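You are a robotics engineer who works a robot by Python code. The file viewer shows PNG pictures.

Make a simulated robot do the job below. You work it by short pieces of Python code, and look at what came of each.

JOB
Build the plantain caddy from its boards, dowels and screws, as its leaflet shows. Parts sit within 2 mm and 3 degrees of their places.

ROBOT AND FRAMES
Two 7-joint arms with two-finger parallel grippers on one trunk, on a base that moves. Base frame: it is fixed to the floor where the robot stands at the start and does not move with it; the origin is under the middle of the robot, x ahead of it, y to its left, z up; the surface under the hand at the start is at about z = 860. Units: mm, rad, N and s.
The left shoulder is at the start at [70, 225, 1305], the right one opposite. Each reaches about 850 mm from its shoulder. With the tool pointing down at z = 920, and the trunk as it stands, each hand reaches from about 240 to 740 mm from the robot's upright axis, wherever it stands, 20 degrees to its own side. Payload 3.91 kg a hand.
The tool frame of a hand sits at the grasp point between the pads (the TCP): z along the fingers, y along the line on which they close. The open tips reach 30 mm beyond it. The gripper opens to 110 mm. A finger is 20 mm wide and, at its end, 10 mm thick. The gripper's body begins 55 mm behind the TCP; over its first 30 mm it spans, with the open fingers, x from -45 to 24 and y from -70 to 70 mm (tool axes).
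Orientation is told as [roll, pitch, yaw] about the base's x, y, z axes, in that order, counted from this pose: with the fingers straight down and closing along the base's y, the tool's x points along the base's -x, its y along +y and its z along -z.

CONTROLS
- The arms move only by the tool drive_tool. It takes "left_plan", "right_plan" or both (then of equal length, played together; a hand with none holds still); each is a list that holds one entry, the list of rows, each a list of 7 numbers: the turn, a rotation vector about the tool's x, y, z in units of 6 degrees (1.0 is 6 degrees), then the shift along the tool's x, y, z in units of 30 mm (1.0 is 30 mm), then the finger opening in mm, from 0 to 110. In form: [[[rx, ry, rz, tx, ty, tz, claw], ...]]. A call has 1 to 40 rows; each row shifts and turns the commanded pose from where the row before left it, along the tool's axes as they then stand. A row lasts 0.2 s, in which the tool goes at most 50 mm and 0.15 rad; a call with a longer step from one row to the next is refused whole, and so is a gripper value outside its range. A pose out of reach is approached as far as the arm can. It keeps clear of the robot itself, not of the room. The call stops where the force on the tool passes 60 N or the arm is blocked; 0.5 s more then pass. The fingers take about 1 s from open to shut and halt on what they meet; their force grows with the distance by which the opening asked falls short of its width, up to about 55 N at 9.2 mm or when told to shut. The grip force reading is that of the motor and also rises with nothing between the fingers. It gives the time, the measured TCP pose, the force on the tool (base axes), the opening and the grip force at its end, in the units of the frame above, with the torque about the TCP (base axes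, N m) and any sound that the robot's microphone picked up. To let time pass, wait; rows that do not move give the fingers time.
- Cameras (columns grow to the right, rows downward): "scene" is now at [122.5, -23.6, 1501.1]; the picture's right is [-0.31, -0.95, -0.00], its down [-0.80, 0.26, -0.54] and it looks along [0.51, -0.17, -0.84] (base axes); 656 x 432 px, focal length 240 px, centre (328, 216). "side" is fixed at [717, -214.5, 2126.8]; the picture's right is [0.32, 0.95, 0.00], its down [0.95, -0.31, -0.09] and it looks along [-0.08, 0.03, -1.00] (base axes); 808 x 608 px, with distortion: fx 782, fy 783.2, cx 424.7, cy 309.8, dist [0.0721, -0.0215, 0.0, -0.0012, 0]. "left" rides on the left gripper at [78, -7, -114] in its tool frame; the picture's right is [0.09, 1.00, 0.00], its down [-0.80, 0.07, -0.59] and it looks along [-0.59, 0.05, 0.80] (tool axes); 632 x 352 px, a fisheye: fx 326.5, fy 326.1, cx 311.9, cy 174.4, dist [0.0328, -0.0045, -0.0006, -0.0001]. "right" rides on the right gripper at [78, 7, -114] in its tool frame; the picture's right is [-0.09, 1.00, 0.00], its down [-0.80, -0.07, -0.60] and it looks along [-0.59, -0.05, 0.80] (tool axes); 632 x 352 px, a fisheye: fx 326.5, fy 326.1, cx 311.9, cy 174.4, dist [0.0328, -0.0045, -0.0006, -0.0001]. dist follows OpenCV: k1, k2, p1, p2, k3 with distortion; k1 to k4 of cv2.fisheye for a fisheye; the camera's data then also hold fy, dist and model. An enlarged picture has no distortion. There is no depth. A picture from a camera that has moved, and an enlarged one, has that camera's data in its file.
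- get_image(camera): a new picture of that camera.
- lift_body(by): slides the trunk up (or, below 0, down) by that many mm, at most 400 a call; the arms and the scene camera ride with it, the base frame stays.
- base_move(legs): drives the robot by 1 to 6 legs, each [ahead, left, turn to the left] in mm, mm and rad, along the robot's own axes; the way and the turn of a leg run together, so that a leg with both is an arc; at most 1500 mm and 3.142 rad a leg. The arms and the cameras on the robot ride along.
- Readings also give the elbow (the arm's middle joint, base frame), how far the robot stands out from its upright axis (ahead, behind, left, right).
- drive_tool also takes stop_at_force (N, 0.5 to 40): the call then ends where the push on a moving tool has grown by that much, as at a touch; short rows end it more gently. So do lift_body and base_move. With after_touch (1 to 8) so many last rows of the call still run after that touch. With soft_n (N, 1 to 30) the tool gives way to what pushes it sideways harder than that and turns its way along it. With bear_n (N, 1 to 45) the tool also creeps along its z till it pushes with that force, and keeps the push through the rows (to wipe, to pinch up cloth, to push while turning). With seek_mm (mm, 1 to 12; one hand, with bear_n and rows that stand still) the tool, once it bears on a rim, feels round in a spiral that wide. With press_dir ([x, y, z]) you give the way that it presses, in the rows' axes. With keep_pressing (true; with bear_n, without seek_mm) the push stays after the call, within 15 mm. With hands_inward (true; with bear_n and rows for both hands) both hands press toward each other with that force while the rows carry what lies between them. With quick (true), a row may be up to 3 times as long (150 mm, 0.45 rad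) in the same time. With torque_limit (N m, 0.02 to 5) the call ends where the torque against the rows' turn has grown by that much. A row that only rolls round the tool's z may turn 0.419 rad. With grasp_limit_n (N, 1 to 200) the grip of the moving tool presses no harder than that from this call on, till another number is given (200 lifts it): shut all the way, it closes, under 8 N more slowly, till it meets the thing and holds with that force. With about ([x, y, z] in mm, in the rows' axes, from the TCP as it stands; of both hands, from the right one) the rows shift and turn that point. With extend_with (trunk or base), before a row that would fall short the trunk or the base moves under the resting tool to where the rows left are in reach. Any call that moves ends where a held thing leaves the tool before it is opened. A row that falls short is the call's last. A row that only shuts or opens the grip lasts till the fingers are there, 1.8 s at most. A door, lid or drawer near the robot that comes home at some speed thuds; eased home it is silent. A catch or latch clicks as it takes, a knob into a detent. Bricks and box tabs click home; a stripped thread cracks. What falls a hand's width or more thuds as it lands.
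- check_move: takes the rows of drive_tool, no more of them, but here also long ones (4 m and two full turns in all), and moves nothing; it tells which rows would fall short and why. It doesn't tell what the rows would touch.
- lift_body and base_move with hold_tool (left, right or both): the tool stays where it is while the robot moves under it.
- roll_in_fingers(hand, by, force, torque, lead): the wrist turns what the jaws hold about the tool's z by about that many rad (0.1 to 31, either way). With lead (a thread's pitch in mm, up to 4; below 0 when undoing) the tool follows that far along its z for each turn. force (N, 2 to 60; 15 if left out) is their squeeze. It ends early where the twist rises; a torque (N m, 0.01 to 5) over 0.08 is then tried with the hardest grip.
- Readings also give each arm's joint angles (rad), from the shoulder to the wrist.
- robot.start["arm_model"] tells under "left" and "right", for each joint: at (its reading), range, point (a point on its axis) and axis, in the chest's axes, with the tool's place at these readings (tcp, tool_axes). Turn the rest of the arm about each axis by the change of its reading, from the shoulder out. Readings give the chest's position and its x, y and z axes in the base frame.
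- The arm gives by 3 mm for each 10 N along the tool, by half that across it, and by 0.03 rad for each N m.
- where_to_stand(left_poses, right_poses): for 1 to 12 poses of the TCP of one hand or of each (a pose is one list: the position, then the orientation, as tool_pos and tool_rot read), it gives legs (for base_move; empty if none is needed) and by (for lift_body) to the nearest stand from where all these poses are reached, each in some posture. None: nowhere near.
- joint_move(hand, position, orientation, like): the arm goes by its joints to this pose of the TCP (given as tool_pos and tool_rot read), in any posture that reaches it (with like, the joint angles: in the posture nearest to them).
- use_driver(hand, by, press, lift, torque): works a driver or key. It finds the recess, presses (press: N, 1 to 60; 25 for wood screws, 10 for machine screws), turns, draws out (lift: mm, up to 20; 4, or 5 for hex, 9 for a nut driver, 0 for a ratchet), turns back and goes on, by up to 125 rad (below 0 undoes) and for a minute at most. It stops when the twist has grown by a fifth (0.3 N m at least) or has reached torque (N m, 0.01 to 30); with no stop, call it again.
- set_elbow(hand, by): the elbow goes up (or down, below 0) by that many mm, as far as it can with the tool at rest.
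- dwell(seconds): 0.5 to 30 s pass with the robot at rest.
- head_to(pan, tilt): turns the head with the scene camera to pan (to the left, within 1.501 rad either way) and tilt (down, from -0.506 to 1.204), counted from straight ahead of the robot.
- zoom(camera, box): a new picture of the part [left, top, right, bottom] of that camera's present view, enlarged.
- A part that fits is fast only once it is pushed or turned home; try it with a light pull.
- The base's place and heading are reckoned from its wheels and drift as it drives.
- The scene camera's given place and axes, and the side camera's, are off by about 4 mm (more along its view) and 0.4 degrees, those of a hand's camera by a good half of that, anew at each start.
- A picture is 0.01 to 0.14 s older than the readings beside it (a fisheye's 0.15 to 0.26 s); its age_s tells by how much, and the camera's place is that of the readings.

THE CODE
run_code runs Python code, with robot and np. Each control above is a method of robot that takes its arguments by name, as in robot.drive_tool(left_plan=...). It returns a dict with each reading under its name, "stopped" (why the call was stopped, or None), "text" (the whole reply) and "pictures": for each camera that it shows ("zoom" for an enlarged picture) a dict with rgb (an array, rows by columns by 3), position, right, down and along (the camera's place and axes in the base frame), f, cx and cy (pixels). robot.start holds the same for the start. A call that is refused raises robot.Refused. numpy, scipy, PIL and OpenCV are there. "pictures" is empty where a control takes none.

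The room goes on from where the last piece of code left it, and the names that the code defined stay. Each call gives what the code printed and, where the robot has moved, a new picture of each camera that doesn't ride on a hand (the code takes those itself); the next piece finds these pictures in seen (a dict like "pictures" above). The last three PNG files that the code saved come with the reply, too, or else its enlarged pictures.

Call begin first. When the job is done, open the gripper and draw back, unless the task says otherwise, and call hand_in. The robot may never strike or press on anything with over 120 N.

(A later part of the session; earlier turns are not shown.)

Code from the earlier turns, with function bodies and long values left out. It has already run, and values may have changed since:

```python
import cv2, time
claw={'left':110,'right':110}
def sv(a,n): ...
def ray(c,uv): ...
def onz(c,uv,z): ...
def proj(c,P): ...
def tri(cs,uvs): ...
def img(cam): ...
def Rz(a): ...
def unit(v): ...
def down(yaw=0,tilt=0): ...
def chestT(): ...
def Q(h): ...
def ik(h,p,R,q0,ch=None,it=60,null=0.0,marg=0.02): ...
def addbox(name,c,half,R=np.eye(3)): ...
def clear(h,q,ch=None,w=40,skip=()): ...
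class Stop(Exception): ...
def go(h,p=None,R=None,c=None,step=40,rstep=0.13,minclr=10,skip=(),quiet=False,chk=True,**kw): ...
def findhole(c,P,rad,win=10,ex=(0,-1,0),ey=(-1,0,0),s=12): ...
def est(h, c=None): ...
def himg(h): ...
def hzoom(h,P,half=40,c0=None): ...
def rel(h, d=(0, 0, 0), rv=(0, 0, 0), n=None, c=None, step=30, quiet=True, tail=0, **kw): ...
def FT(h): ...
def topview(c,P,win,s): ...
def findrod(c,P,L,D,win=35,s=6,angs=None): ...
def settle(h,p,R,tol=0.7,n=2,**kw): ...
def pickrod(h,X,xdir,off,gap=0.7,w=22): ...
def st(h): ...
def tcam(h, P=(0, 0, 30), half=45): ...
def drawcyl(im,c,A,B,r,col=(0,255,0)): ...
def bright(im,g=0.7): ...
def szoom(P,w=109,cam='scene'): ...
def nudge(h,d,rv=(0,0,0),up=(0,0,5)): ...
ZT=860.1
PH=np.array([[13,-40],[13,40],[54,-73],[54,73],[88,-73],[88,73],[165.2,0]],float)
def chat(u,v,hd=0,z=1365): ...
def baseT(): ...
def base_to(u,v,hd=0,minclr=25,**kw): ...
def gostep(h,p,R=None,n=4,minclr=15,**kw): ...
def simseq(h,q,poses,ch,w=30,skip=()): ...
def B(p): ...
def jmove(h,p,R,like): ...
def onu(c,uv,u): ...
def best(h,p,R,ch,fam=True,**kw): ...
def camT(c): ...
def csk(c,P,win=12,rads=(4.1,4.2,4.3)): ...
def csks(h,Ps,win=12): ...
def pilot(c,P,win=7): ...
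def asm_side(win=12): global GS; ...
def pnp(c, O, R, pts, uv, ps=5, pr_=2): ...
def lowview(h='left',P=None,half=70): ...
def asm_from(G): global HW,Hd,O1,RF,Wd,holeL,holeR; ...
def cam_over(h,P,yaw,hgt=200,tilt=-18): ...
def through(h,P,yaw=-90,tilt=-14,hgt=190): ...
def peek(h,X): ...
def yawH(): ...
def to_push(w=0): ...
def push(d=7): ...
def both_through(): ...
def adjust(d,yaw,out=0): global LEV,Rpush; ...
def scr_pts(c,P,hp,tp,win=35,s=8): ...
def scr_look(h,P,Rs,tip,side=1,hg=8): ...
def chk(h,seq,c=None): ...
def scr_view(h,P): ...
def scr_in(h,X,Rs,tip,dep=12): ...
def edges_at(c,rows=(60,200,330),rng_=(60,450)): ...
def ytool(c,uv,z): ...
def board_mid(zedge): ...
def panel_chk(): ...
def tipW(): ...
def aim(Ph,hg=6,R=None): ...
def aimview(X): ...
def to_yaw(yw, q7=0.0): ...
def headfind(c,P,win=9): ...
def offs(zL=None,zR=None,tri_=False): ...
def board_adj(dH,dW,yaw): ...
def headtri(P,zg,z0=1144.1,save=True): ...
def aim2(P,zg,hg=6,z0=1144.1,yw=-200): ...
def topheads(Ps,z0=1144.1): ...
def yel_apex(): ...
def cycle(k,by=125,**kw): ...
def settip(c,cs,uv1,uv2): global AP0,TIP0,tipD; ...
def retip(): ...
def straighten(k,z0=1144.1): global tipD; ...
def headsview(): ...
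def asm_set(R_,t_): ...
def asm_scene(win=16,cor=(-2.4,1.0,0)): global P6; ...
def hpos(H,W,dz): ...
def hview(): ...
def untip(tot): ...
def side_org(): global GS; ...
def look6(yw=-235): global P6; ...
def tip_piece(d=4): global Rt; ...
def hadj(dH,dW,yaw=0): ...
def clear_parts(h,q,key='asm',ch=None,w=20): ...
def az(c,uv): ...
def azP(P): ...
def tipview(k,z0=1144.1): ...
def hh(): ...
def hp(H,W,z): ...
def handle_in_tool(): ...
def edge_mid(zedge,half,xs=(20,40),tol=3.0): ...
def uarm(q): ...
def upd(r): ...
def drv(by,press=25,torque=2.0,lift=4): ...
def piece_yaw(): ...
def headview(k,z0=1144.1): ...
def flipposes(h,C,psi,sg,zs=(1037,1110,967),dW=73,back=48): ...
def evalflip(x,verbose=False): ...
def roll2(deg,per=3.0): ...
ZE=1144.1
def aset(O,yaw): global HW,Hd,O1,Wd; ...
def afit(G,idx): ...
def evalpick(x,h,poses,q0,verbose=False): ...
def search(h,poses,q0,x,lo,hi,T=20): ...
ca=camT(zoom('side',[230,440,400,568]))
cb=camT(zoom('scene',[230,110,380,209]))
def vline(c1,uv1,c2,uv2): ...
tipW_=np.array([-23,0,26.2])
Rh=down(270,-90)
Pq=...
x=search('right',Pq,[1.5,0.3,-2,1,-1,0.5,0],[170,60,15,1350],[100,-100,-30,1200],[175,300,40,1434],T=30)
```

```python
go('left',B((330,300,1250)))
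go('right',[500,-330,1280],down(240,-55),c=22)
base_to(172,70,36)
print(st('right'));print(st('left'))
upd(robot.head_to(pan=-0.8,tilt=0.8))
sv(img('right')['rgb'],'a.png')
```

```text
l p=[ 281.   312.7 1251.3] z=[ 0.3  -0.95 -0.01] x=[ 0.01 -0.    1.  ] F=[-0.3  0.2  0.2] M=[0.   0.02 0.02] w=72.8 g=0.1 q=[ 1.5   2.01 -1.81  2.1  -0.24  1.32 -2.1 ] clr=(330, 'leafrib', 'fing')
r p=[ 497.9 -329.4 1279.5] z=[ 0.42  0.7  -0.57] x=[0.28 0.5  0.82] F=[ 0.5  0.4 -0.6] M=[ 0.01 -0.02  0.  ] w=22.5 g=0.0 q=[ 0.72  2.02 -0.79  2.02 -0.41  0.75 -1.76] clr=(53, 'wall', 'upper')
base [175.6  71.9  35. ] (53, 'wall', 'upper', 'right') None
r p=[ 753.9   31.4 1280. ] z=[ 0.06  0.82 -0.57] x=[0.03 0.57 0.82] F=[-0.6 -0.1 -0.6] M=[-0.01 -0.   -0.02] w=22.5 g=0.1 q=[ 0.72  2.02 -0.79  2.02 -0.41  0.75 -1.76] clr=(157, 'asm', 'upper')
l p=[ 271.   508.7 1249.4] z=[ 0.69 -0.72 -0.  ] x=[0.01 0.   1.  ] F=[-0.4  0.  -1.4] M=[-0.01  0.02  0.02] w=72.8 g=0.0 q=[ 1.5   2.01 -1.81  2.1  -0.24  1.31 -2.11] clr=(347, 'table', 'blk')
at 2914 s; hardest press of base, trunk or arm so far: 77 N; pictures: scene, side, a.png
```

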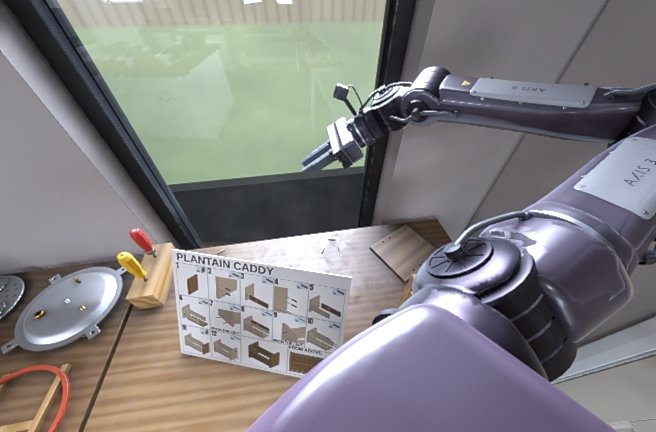

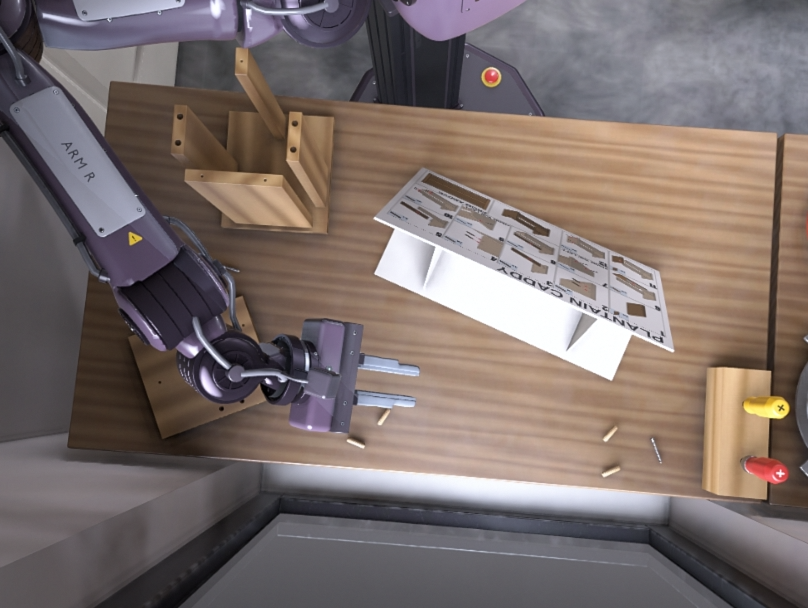

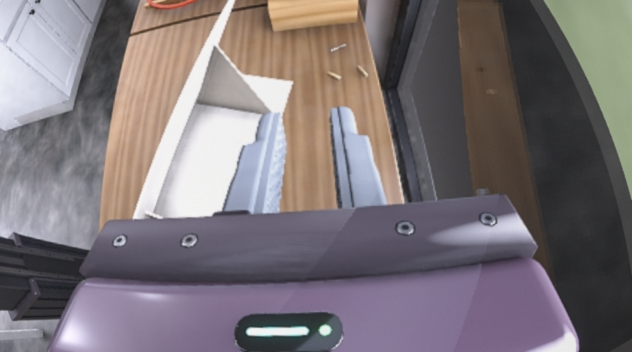

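```python
upd(robot.set_elbow(hand='right',by=120));print(st('right'))
seq=[(np.array([790,-10,1080.]),down(251)),(np.array([845,-24,940.]),down(251)),(np.array([856,-24,891.]),down(251))]
print(chk('right',seq))
for z in(1372,1330,1300):
    print(z,simseq('right',Q('right'),seq,chat(*baseT(),z),22,('table',)))
sv(img('right')['rgb'],'a.png')
```

```text
r p=[ 754.6   31.8 1280.7] z=[ 0.06  0.81 -0.58] x=[0.03 0.58 0.82] F=[ 0.6  0.3 -0.7] M=[ 0.01 -0.01  0.01] w=22.5 g=0.0 q=[ 0.1   2.43 -0.73  2.02  0.51  0.74 -1.36] clr=(157, 'asm', 'upper')
(14, 'every row is in reach')
1372 (array([-1.13,  2.55, -0.1 ,  1.52, -0.13,  0.36, -1.27]), np.float64(0.247), (93, 'back', 'body'), np.float64(0.02))
1330 (array([-1.13,  2.55, -0.07,  1.46, -0.17,  0.44, -1.29]), np.float64(0.131), (80, 'back', 'body'), np.float64(0.02))
1300 (array([-1.13,  2.55, -0.05,  1.41, -0.21,  0.5 , -1.31]), np.float64(0.053), (75, 'back', 'body'), np.float64(0.02))
at 2916 s; hardest press of base, trunk or arm so far: 77 N; pictures: scene, side, a.png
```

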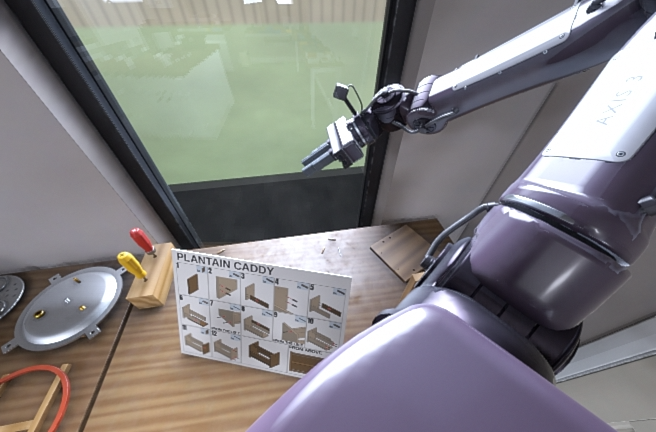

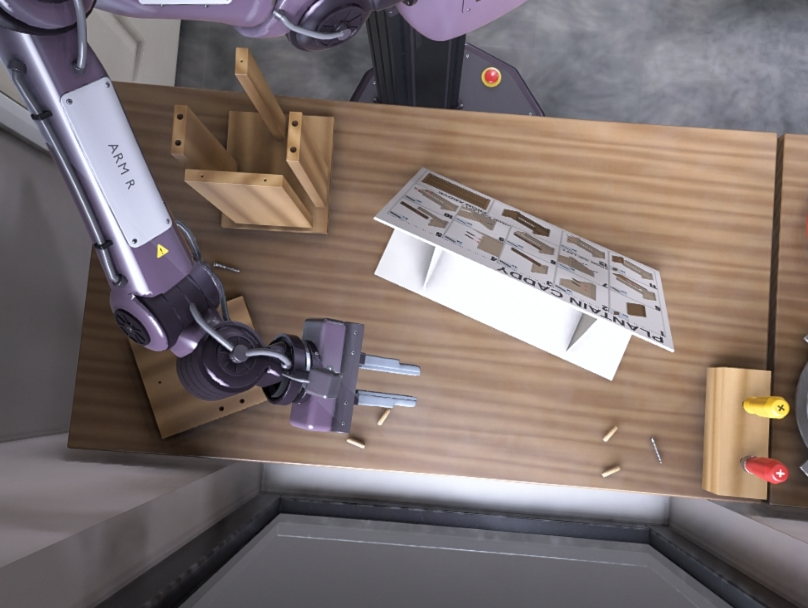

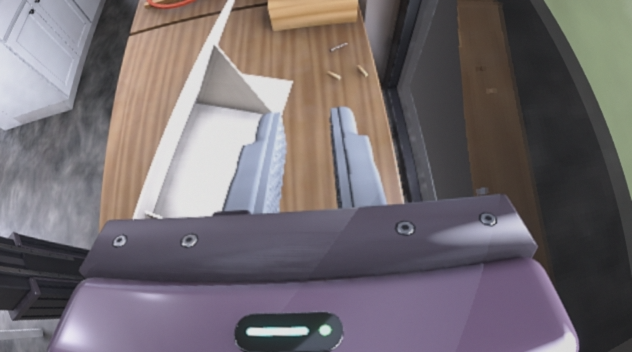

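```python
def jplan(h,p,R,like,skip=(),do=True,minclr=40):
    q1,e=ik(h,np.array(p,float),R,np.array(like,float),null=0.05);q0=Q(h)
    cs=[clear(h,q0+(q1-q0)*s,None,claw[h],skip) for s in np.linspace(0,1,15)];print(q1,round(e,4),min(cs))
    if do:
        if e>0.004 or min(cs)[0]<minclr: raise Stop('jplan')
        jmove(h,p,R,q1)
jplan('right',[770,-30,1150],down(251,-10),[1.6,1.6,-2.0,1.8,-1.1,0.2,-1.9])
upd(robot.lift_body(by=-45));print(st('right'),chestT()[0])
print(chk('right',seq),simseq('right',Q('right'),seq,chestT(),22,('table',)))
sv(img('right')['rgb'],'a.png')
```

```text
[ 2.38  1.45 -2.31  1.82 -1.45  0.15 -1.85] 0.0 (103, 'backR', 'body')
r p=[ 770.5  -30.5 1148.3] z=[ 0.05  0.16 -0.98] x=[0.32 0.93 0.17] F=[ 0.5  0.2 -1.2] M=[ 0.05 -0.04  0.04] w=22.5 g=0.0 q=[ 2.19  1.48 -2.09  1.83 -1.47  0.12 -1.84] clr=(160, 'asm', 'upper')
r p=[ 768.7  -31.  1103.3] z=[ 0.06  0.17 -0.98] x=[0.32 0.93 0.17] F=[ 0.5  0.6 -0.5] M=[-0.03 -0.03  0.  ] w=22.5 g=0.1 q=[ 2.19  1.48 -2.1   1.84 -1.47  0.12 -1.84] clr=(116, 'asm', 'upper') [ 175.15   74.29 1326.  ]
(8, 'every row is in reach') (array([ 1.43,  0.96, -2.01,  1.08, -1.04,  0.18, -2.01]), np.float64(0.0), (69, 'back', 'body'), np.float64(0.03))
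at 2922 s; hardest press of base, trunk or arm so far: 77 N; pictures: scene, side, a.png
```

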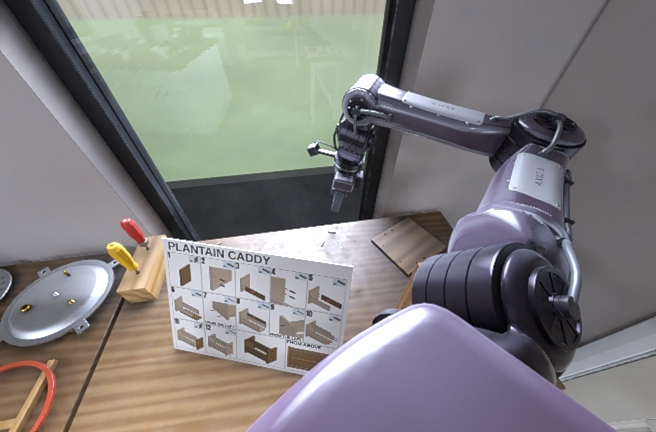

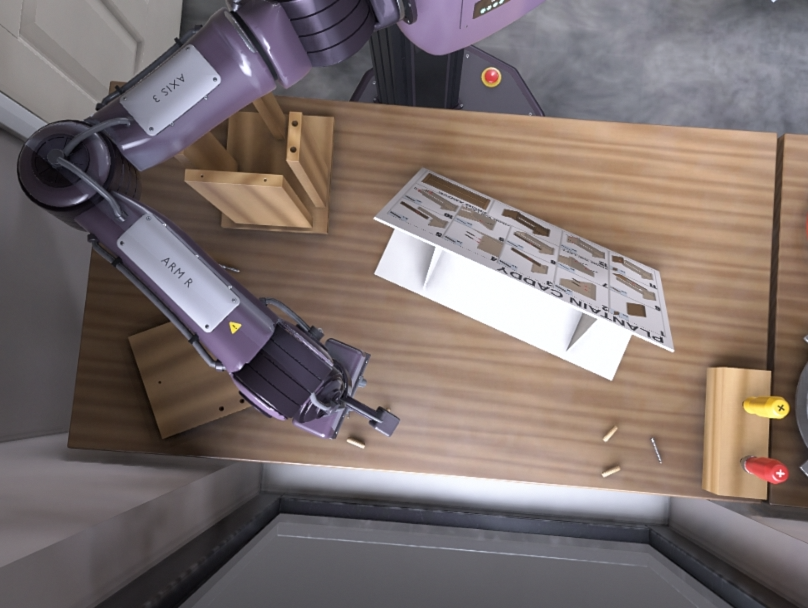

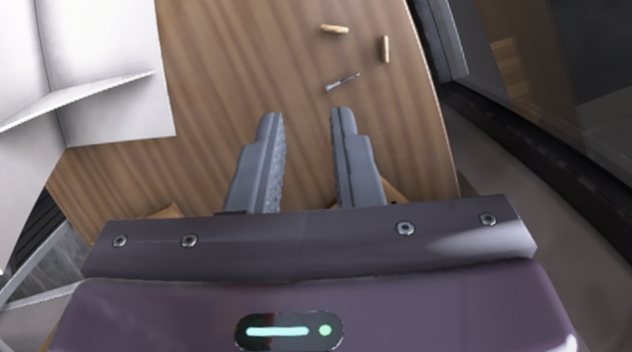

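```python
c=himg('right');Pd=onz(c,[(384.5,49),(335,29),(343,81)],ZT+4);print(Pd)
gostep('right',[820,-30,1000],down(251),n=2)
r=go('right',[Pd[0][0]-6,Pd[0][1]-8,935],down(251),c=26,stop_at_force=6)
Pz=[*Pd[0][:2],ZT+4];c=hzoom('right',Pz,55);X,d,im=findrod(c,Pz,30,8);d=d*np.sign(d@down(251)[:,0]);print(X,d,np.rad2deg(np.arctan2(d[1],d[0])));sv(im,'z1.png')
```

```text
[[852.18 -35.38 864.1 ]
 [810.07   5.45 864.1 ]
 [795.57 -51.61 864.1 ]]
r p=[818.4 -29.7 999.1] z=[-0.  0. -1.] x=[0.33 0.94 0.  ] F=[-0.1  0.1 -0.1] M=[0.02 0.02 0.01] w=22.5 g=0.0 q=[ 1.88  1.18 -2.2   1.5  -1.24  0.14 -1.89] clr=(110, 'back', 'body')
r p=[847.2 -41.2 935.2] z=[ 0. -0. -1.] x=[ 0.33  0.94 -0.  ] F=[-0.1  0.4 -0.1] M=[ 0.01 -0.02 -0.01] w=26.5 g=0.1 q=[ 1.69  1.08 -2.22  1.29 -1.06  0.19 -1.95] clr=(82, 'back', 'body')
[854.71 -35.7  864.1 ] [ 0.32  0.95 -0.  ] 71.49999999998101
at 2928 s; hardest press of base, trunk or arm so far: 77 N; pictures: scene, side, z1.png
```

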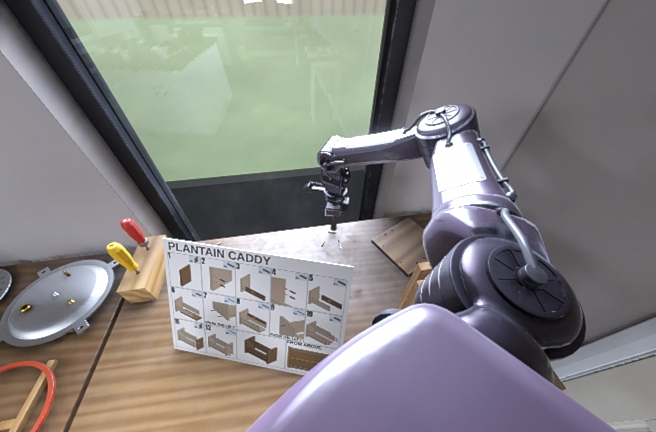

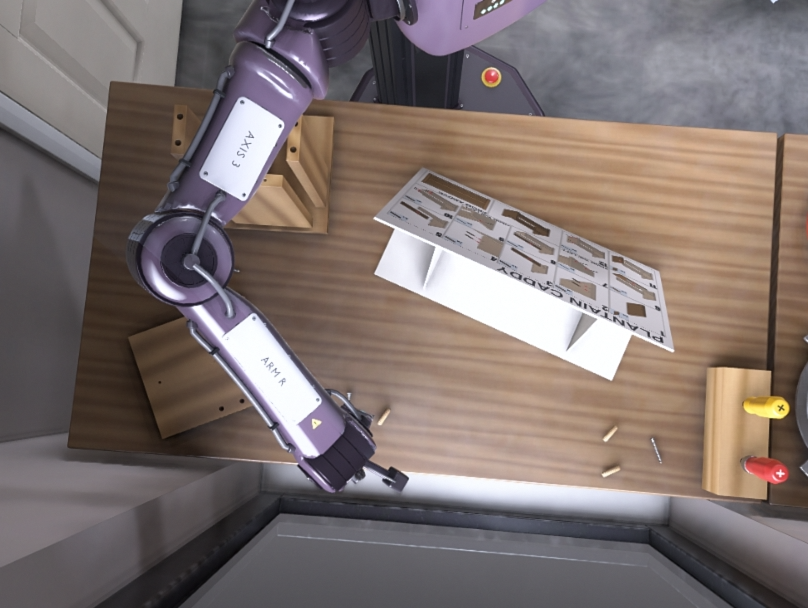

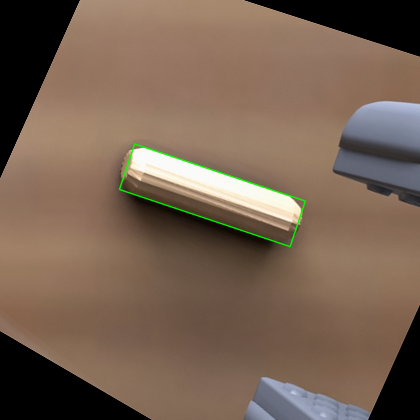

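```python
pickrod('right',X,d,7.0,gap=0.6,w=20)
def dview(h,x0=-22,z=26.3,y=0):
    ca=tcam(h,(-5,0,27),30);i1=drawcyl(bright(ca['rgb']),ca,[x0,y,z],[x0+30,y,z],4);sv(i1,'z1.png');return ca
ca=dview('right')
```

```text
touch [857.05 -30.08 890.35] True
grip 6.2 55.0 [0.15 0.24 0.04]
r p=[857.6 -30.1 932.1] z=[-0.01  0.01 -1.  ] x=[0.31 0.95 0.01] F=[0.6 0.1 0. ] M=[0.01 0.   0.  ] w=6.2 g=54.8 q=[ 1.58  1.04 -2.08  1.2  -1.1   0.18 -2.  ] clr=(73, 'back', 'body')
at 2935 s; hardest press of base, trunk or arm so far: 77 N; pictures: scene, side, z1.png
```

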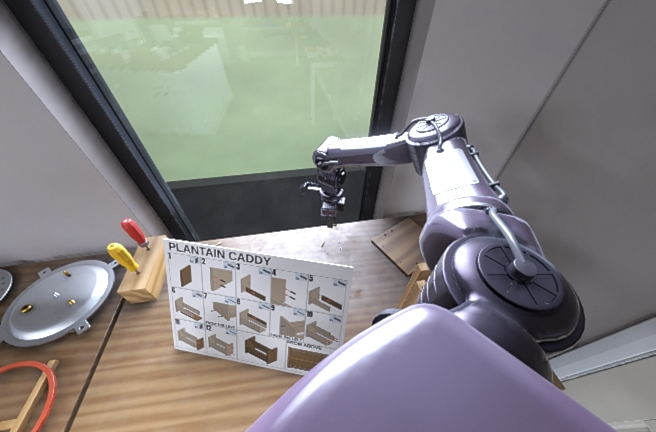

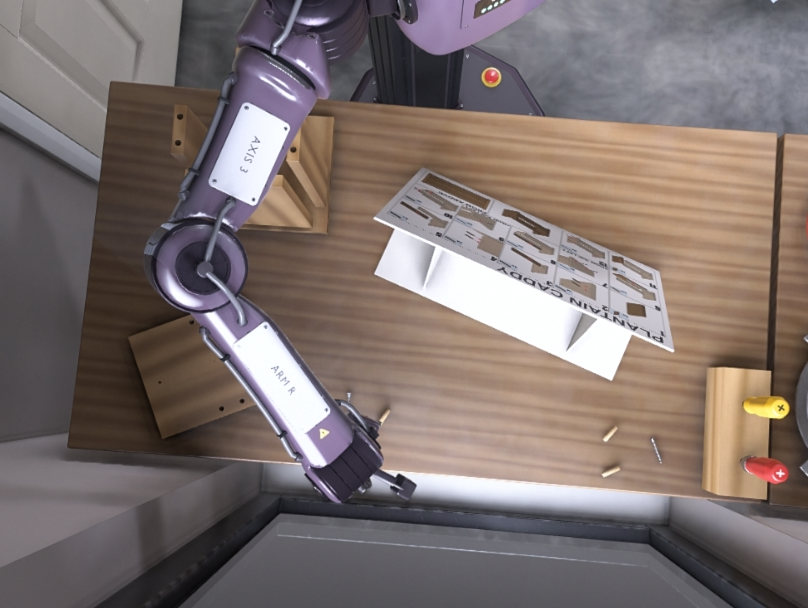

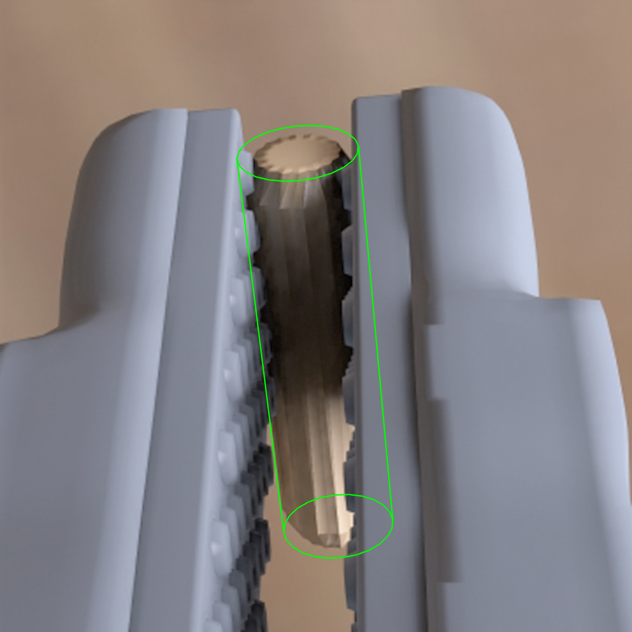

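```python
tipDw=np.array([-22,0,26.3])
seq=[(np.array([800,-40,1050.]),down(251,-10)),(np.array([740,-30,1200.]),down(270,-60)),(np.array([700,10,1230.]),down(290,-85))]
print(chk('right',seq),simseq('right',Q('right'),seq,chestT(),8))
for p,R in seq: go('right',p,R)
upd(robot.lift_body(by=60));print(st('right'))
base_to(60,15,0)
print(st('right'))
upd(robot.head_to(pan=-0.55,tilt=0.85))
sv(szoom(hp(80,0,ZE),150)['rgb'],'a.png')
```

```text
(17, 'every row is in reach') (array([ 1.8 ,  1.87, -1.87,  1.84, -0.55,  1.27, -2.18]), np.float64(0.0), (85, 'back', 'body'), np.float64(0.15))
r p=[ 797.3  -38.3 1048.2] z=[ 0.07  0.15 -0.99] x=[0.33 0.93 0.17] F=[-0.7  0.6 -0.4] M=[-0.03 -0.01  0.01] w=6.2 g=55.3 q=[ 1.83  1.44 -1.92  1.71 -1.32  0.07 -1.93] clr=(117, 'asm', 'upper')
r p=[ 741.1  -31.8 1199.2] z=[-0.01  0.87 -0.5 ] x=[0.   0.5  0.87] F=[ 0.7  0.2 -0.6] M=[ 0.03 -0.01  0.01] w=6.2 g=55.0 q=[ 2.05  1.95 -1.79  1.87 -1.16  0.75 -2.33] clr=(78, 'asm', 'upper')
r p=[ 700.9   10.2 1230.3] z=[-0.34  0.94 -0.09] x=[-0.03  0.08  1.  ] F=[ 0.   0.4 -0.4] M=[-0.01 -0.02 -0.02] w=6.2 g=55.2 q=[ 2.12  1.9  -2.05  1.84 -0.85  1.23 -2.34] clr=(75, 'asm', 'upper')
r p=[ 701.    10.1 1289.1] z=[-0.34  0.94 -0.09] x=[-0.03  0.09  1.  ] F=[ 0.7 -1.3  0.8] M=[-0.01 -0.02 -0.01] w=6.2 g=54.9 q=[ 2.19  1.91 -2.09  1.83 -0.91  1.21 -2.38] clr=(119, 'backR', 'wrist')
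base [58.6 14.6  1.1] (67, 'wall', 'fore', 'right') None
r p=[ 460.7 -331.6 1289.8] z=[ 0.24  0.97 -0.09] x=[0.02 0.09 1.  ] F=[-0.8 -0.   0.6] M=[ 0.    0.   -0.05] w=6.2 g=54.8 q=[ 2.19  1.9  -2.09  1.83 -0.91  1.22 -2.38] clr=(70, 'wall', 'fore')
at 2945 s; hardest press of base, trunk or arm so far: 77 N; pictures: scene, side, a.png
```

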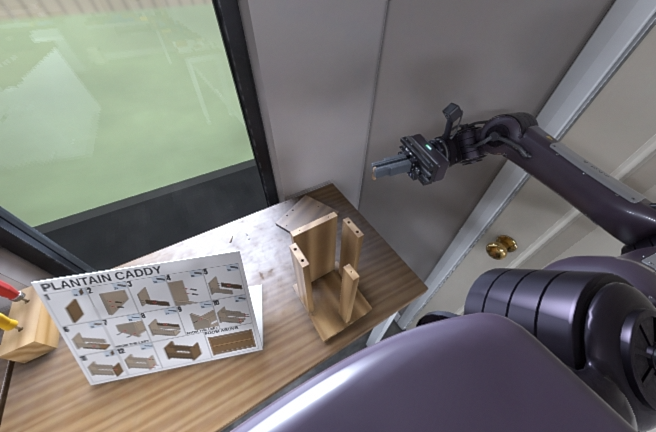

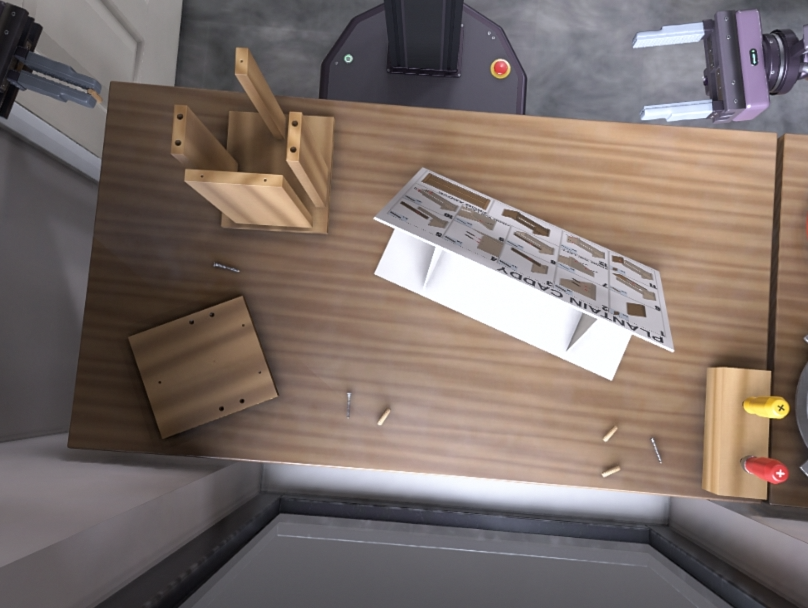

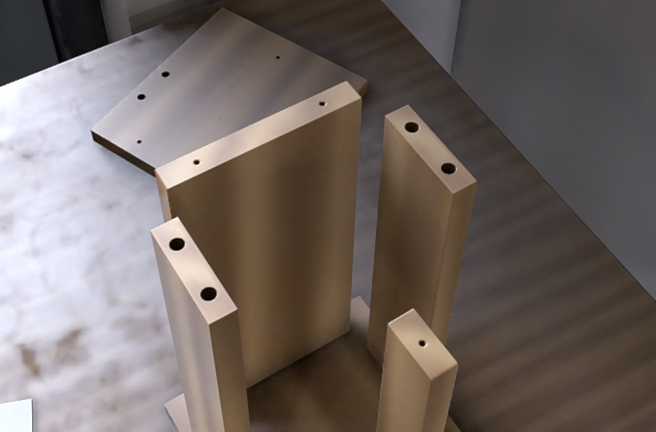

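```python
def afind(idx,rg=25,z=None):
    z=ZE if z is None else z
    Pc=hp(85,0,z);c=szoom(Pc,170);s=3;im,m,toW,toI=topview(c,Pc,140,s);g=np.log(im[...,0].astype(np.float32)+15)
    def resp(rad):
        n=int(rad*1.9*s)+1;yy,xx=np.mgrid[-n:n+1,-n:n+1];rr=np.hypot(xx,yy)/s;a=(rr<rad)*1.;b=((rr>rad*1.15)&(rr<rad*1.9))*1.
        return cv2.filter2D(g,-1,(b/b.sum()-a/a.sum()).astype(np.float32))
    RS={4:resp(4),1.7:resp(1.7)};bestv=(-9,)
    for dy in np.arange(-3,3.1,0.5):
        tot=0
        for i in idx:
            P=Pc+Rz(dy)@(hp(*PH[i][:2],z)-Pc);u,v=np.int32(np.round(toI(P)));n=rg*s
            tot=tot+np.minimum(RS[4 if 2<=i<=5 else 1.7][v-n:v+n+1,u-n:u+n+1],0.7)
        v,u=np.unravel_index(tot.argmax(),tot.shape)
        if tot.max()>bestv[0]: bestv=(tot.max(),dy,np.array([-(v-n)/s,-(u-n)/s,0]))
    _,dy,t=bestv;res=[]
    for i in idx:
        P=Pc+Rz(dy)@(hp(*PH[i][:2],z)-Pc)+t;res.append(findhole(szoom(P,40),P,4 if 2<=i<=5 else 1.5,6))
    print('shift',t,dy,[(round(r[1],2),round(r[2],2)) for r in res]);sv(np.hstack([r[3] for r in res]),'z0.png')
    afit(np.array([r[0] for r in res]),idx)
afind([0,1,2,3,4,5,6])
Rh=down(265,-90);P=hp(54,-73,ZE)
go('right',P+[0,0,40]-Rh@tipDw+Rh[:,1]*24,Rh)
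def dlook(h,P,Rh,side=1,hg=8):
    p=P+[0,0,hg]-Rh@tipDw+Rh[:,1]*30*side
    go(h,p+[0,0,8],Rh,quiet=True,skip=('asm',));settle(h,p,Rh)
    c=hzoom(h,P,30);X,r,e,im=findhole(c,P,4,7);print('hole',X,r,e,'was',P,'diff',X-P)
    sv(np.hstack([cv2.resize(bright(c['rgb']),(400,400)),cv2.resize(im,(400,400))]),'z1.png');return X,c
print(Rh)
Xh,ch_=dlook('right',P,Rh,side=np.sign(Rh[0,1]))
```

```text
shift [1.   1.67 0.  ] 0.0 [(np.float64(1.6), np.float64(0.18)), (np.float64(1.7), np.float64(0.13)), (np.float64(4.04), np.float64(0.04)), (np.float64(4.11), np.float64(0.04)), (np.float64(4.06), np.float64(0.04)), (np.float64(4.11), np.float64(0.03)), (np.float64(1.66), np.float64(0.13))]
O [ 525.48 -185.41 1144.1 ] yaw 1.44 resid(H,W) [[0.16, 0.3], [-0.47, 0.13], [0.07, -0.05], [-0.06, -0.06], [0.12, -0.06], [0.04, -0.1], [0.15, -0.16]]
r p=[ 494.7 -289.9 1206.2] z=[ 0.09  1.   -0.01] x=[0.   0.01 1.  ] F=[-0.2 -0.4 -0.9] M=[-0.   -0.02  0.  ] w=6.2 g=55.0 q=[ 1.93  1.52 -2.54  1.66  0.45  1.34 -1.73] clr=(54, 'asm', 'fing')
[[ 0.    1.    0.09]
 [ 0.   -0.09  1.  ]
 [ 1.    0.   -0.  ]]
hole [ 471.18 -253.81 1144.1 ] 4.712337800046163 0.46486710526088854 was [ 473.34 -259.74 1144.1 ] diff [-2.15  5.93  0.  ]
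at 2950 s; hardest press of base, trunk or arm so far: 77 N; pictures: scene, side, z0.png, z1.png
```

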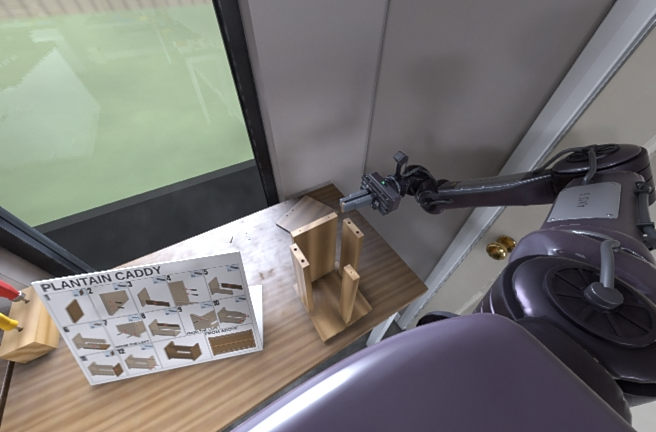

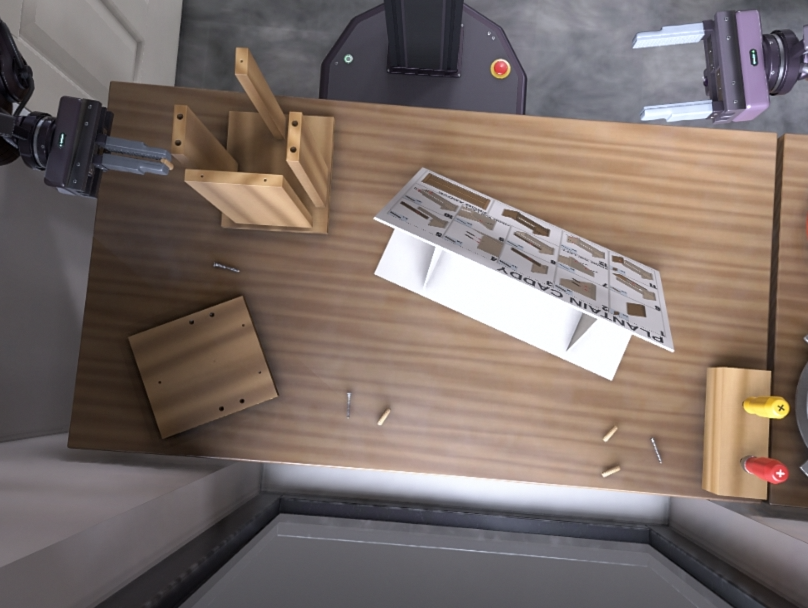

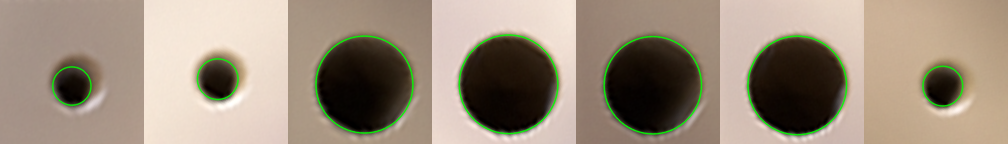

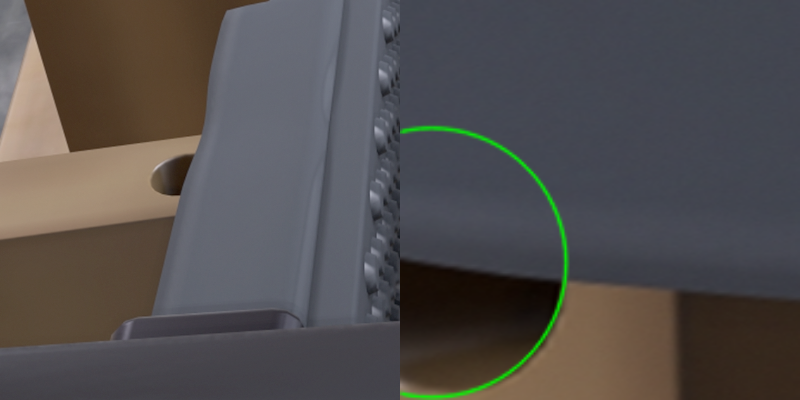

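```python
Xh,ch_=dlook('right',P,Rh,side=1.45)
def dscene(h,X,w=26,cam='scene'):
    pe,Re=est(h);T=pe+Re@tipDw;c=szoom((T+X)/2+[0,0,3],w,cam);im=bright(c['rgb']).copy()
    drawcyl(im,c,T,T+Re[:,0]*30,4);t=np.linspace(0,2*np.pi,30)
    cv2.polylines(im,[np.int32(proj(c,X+4.05*np.c_[np.cos(t),np.sin(t),0*t])*16)],True,(255,0,0),1,cv2.LINE_AA,4)
    mmpx=np.linalg.norm(T-c['position'])/c['f'];print(cam,'T',T,'X',X,'mm/px',round(mmpx,3),'right',c['right'],'along',unit(T-c['position']));return im,c
im,c=dscene('right',Xh,50);sv(im,'z2.png')
```

```text
hole [ 472.14 -262.48 1144.1 ] 3.9471433916803913 0.09747396533440482 was [ 473.34 -259.74 1144.1 ] diff [-1.19 -2.74  0.  ]
scene T [ 516.99 -263.99 1151.94] X [ 472.14 -262.48 1144.1 ] mm/px 0.193 right [-0.51 -0.86  0.  ] along [ 0.56 -0.39 -0.73]
at 2951 s; hardest press of base, trunk or arm so far: 77 N; pictures: scene, side, z1.png, z2.png
```

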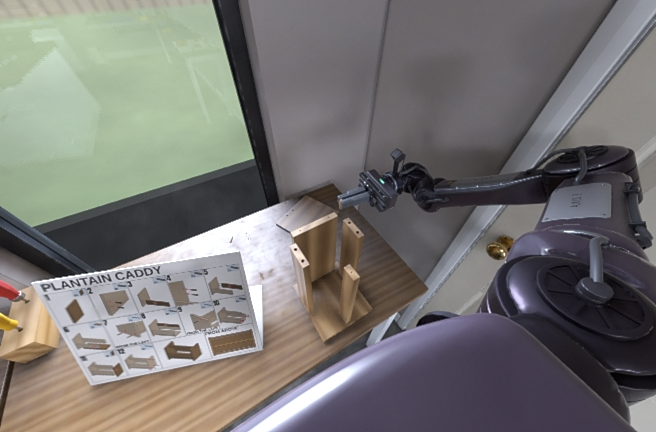

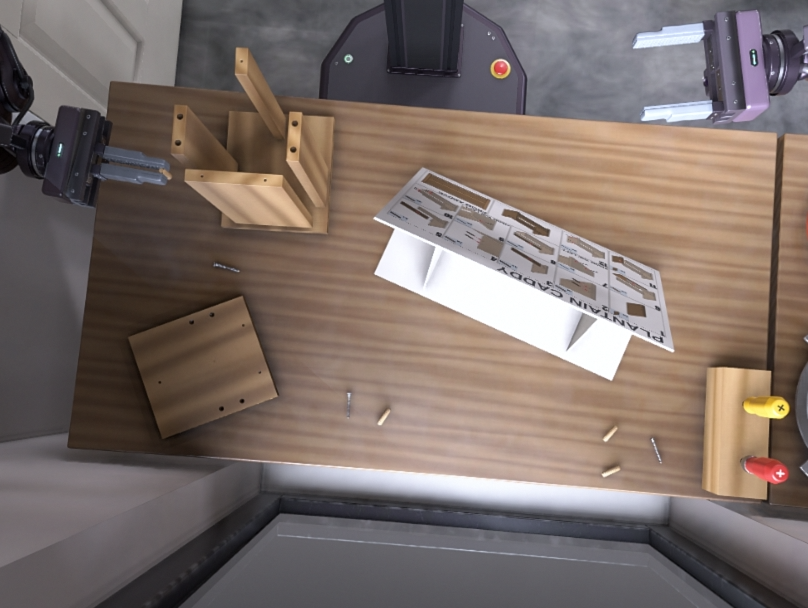

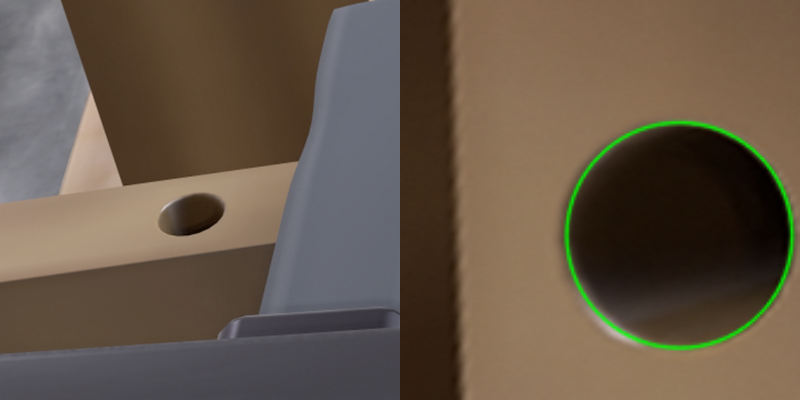

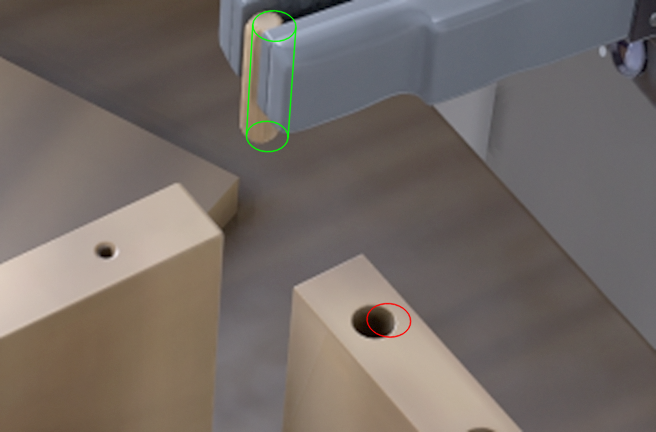

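```python
def dhover(h,X,hg=3,tol=0.4):
    pe,Re=est(h);d=X+[0,0,hg+3]-(pe+Re@tipDw);rel(h,d,n=4,tail=2)
    for i in range(3):
        pe,Re=est(h);d=X+[0,0,hg]-(pe+Re@tipDw)
        if np.hypot(*d[:2])<tol: break
        nudge(h,[d[0]*.8,d[1]*.8,0],up=(0,0,4))
    rel(h,[0,0,d[2]],n=1,tail=2);print('err',X-(lambda p,R:p+R@tipDw)(*est(h)))
X=Xh+[0,1.8,0];dhover('right',X)
im,c=dscene('right',X,22);sv(im,'z2.png')
im,c=dscene('right',X,36,'side');sv(im,'z1.png')
```

```text
err [ 0.06  1.69 -1.94]
scene T [ 472.09 -262.37 1146.04] X [ 472.14 -260.68 1144.1 ] mm/px 0.152 right [-0.51 -0.86  0.  ] along [ 0.5  -0.41 -0.76]
side T [ 472.09 -262.37 1146.04] X [ 472.14 -260.68 1144.1 ] mm/px 0.088 right [-0.07  1.    0.  ] along [-0.25 -0.32 -0.91]
at 2958 s; hardest press of base, trunk or arm so far: 77 N; pictures: scene, side, z2.png, z1.png
```

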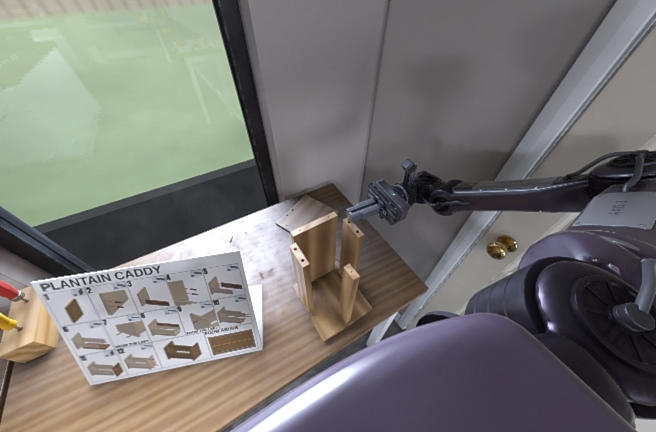

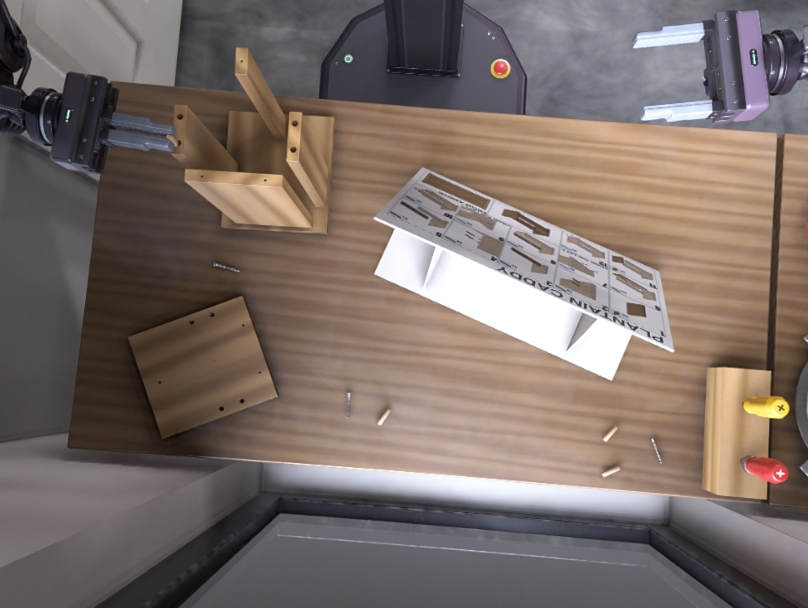

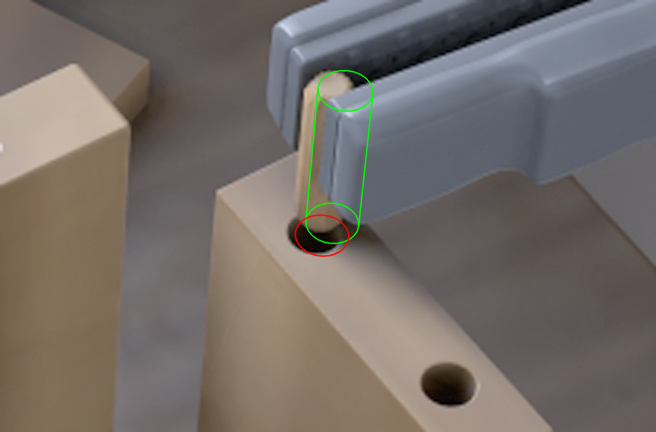

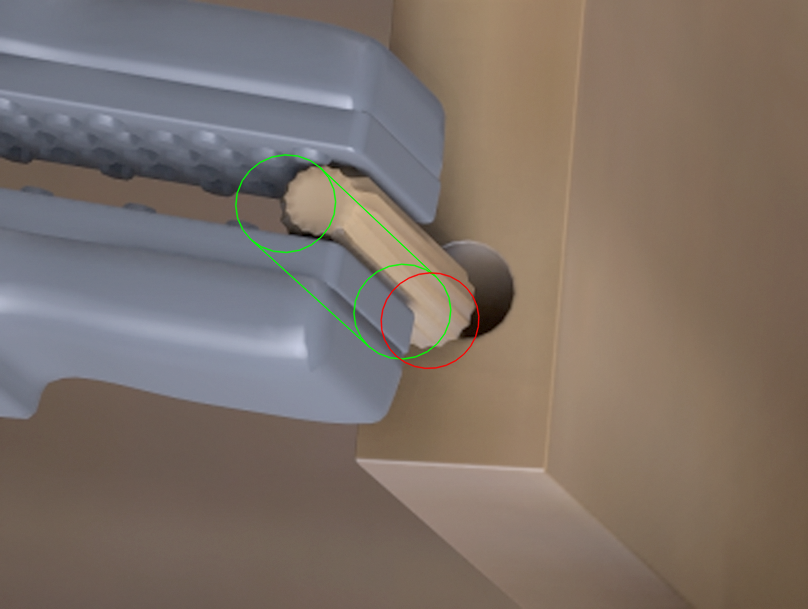

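```python
def dpair(h,X):
    global DC
    pe,Re=est(h);T=pe+Re@tipDw;cs=[szoom((T+X)/2+[0,0,12],22,'scene'),szoom((T+X)/2+[0,0,12],40,'side')];DC=(cs,T,Re)
    ims=[]
    for c in cs:
        im=bright(c['rgb']).copy();im=cv2.resize(im,None,fx=608/im.shape[0],fy=608/im.shape[0],interpolation=cv2.INTER_CUBIC) if False else im
        ims.append(im)
    sv(ims[0],'z1.png');sv(ims[1],'z2.png');print('T',T)
def dsolve(top,hole):
    cs,T,Re=DC;A,e1=tri(cs,top);Hh,e2=tri(cs,hole);d=Hh-(A-30*Re[:,0]);print('hole-tip',d,e1,e2);return d
nudge('right',[-2.0,1.7,1.0],up=(0,0,4));rel('right',tail=2)
dpair('right',X)
```

```text
T [ 470.31 -261.12 1146.94]
at 2960 s; hardest press of base, trunk or arm so far: 77 N; pictures: scene, side, z1.png, z2.png
```

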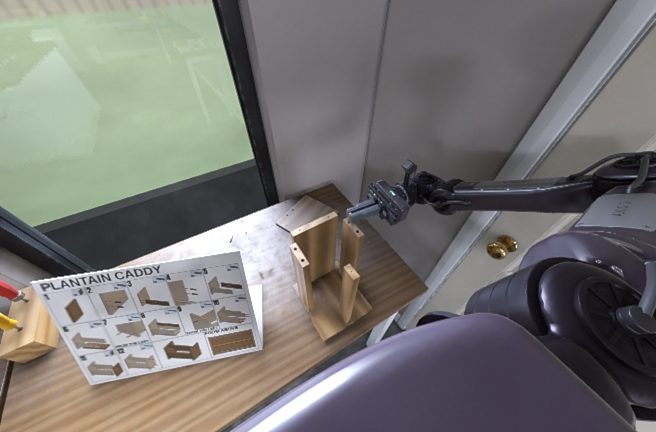

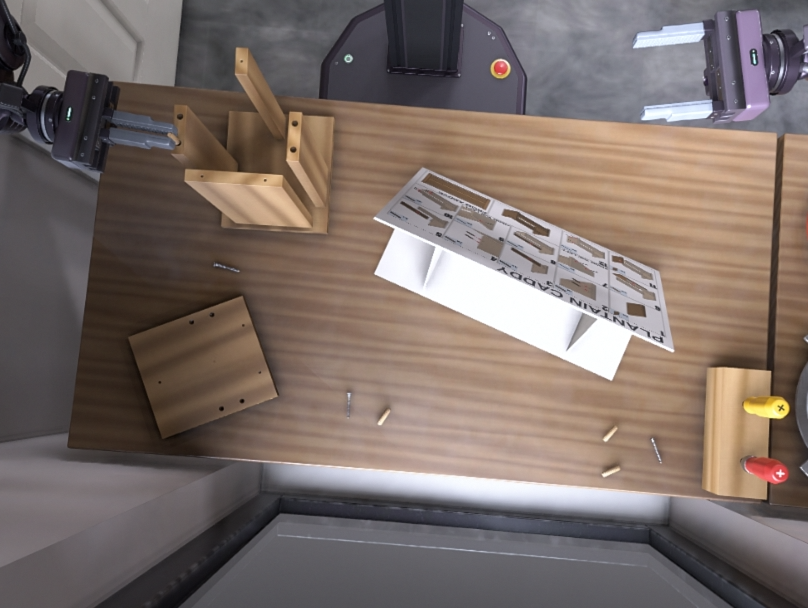

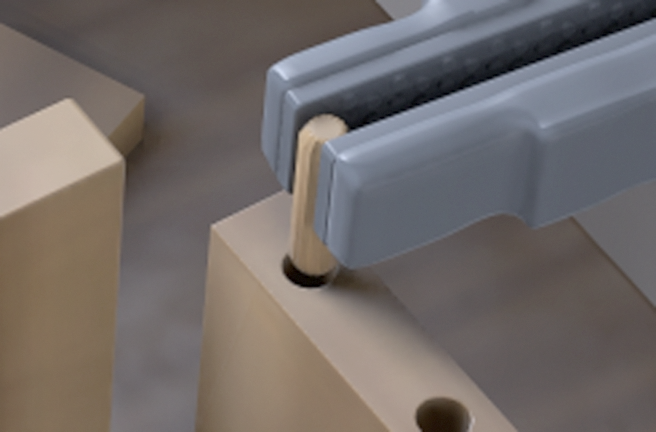

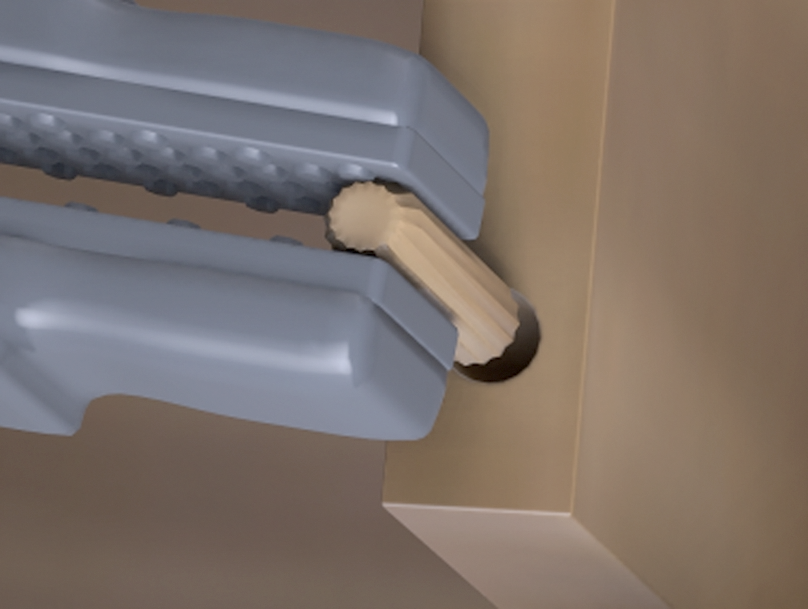

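```python
d=dsolve([(323,126),(360,215)],[(308,268),(493,335)])
def dpush(h,d,Fmax=12,dmax=8.5):
    z0=est(h)[0][2];gap=-d[2];log=[]
    rel(h,[d[0]*.7,d[1]*.7,0],n=1,tail=2)
    for i in range(16):
        F=FT(h);cor=np.r_[np.clip(F[:2]/8,-.4,.4),0]*(np.abs(F)>1.3)
        rel(h,cor+[0,0,-1.3],n=1,tail=3);F=FT(h);dep=z0-est(h)[0][2]-gap;print(round(dep,1),F)
        if F[2]>Fmax or dep>dmax: break
    return dep
dep=dpush('right',d)
dpair('right',X)
```

```text
hole-tip [ 0.16  0.49 -2.01] [0.22 0.22] [0.52 0.52]
-1.4 [0.34 0.49 0.11]
0.3 [ 0.05 -0.14  0.02]
1.9 [ 0.07 -0.53 -0.2 ]
2.8 [ 1.5  -0.49  2.  ]
2.9 [ 2.89 -1.31  3.81]
3.0 [ 1.58 -3.74  7.46]
3.4 [ 0.28 -2.81  8.16]
3.9 [ 1.01 -3.06 10.22]
4.1 [ 1.01 -2.55 11.24]
5.6 [ 2.5  -2.22 13.1 ]
T [ 470.23 -260.99 1139.59]
at 2970 s; hardest press of base, trunk or arm so far: 77 N; pictures: scene, side, z1.png, z2.png
```

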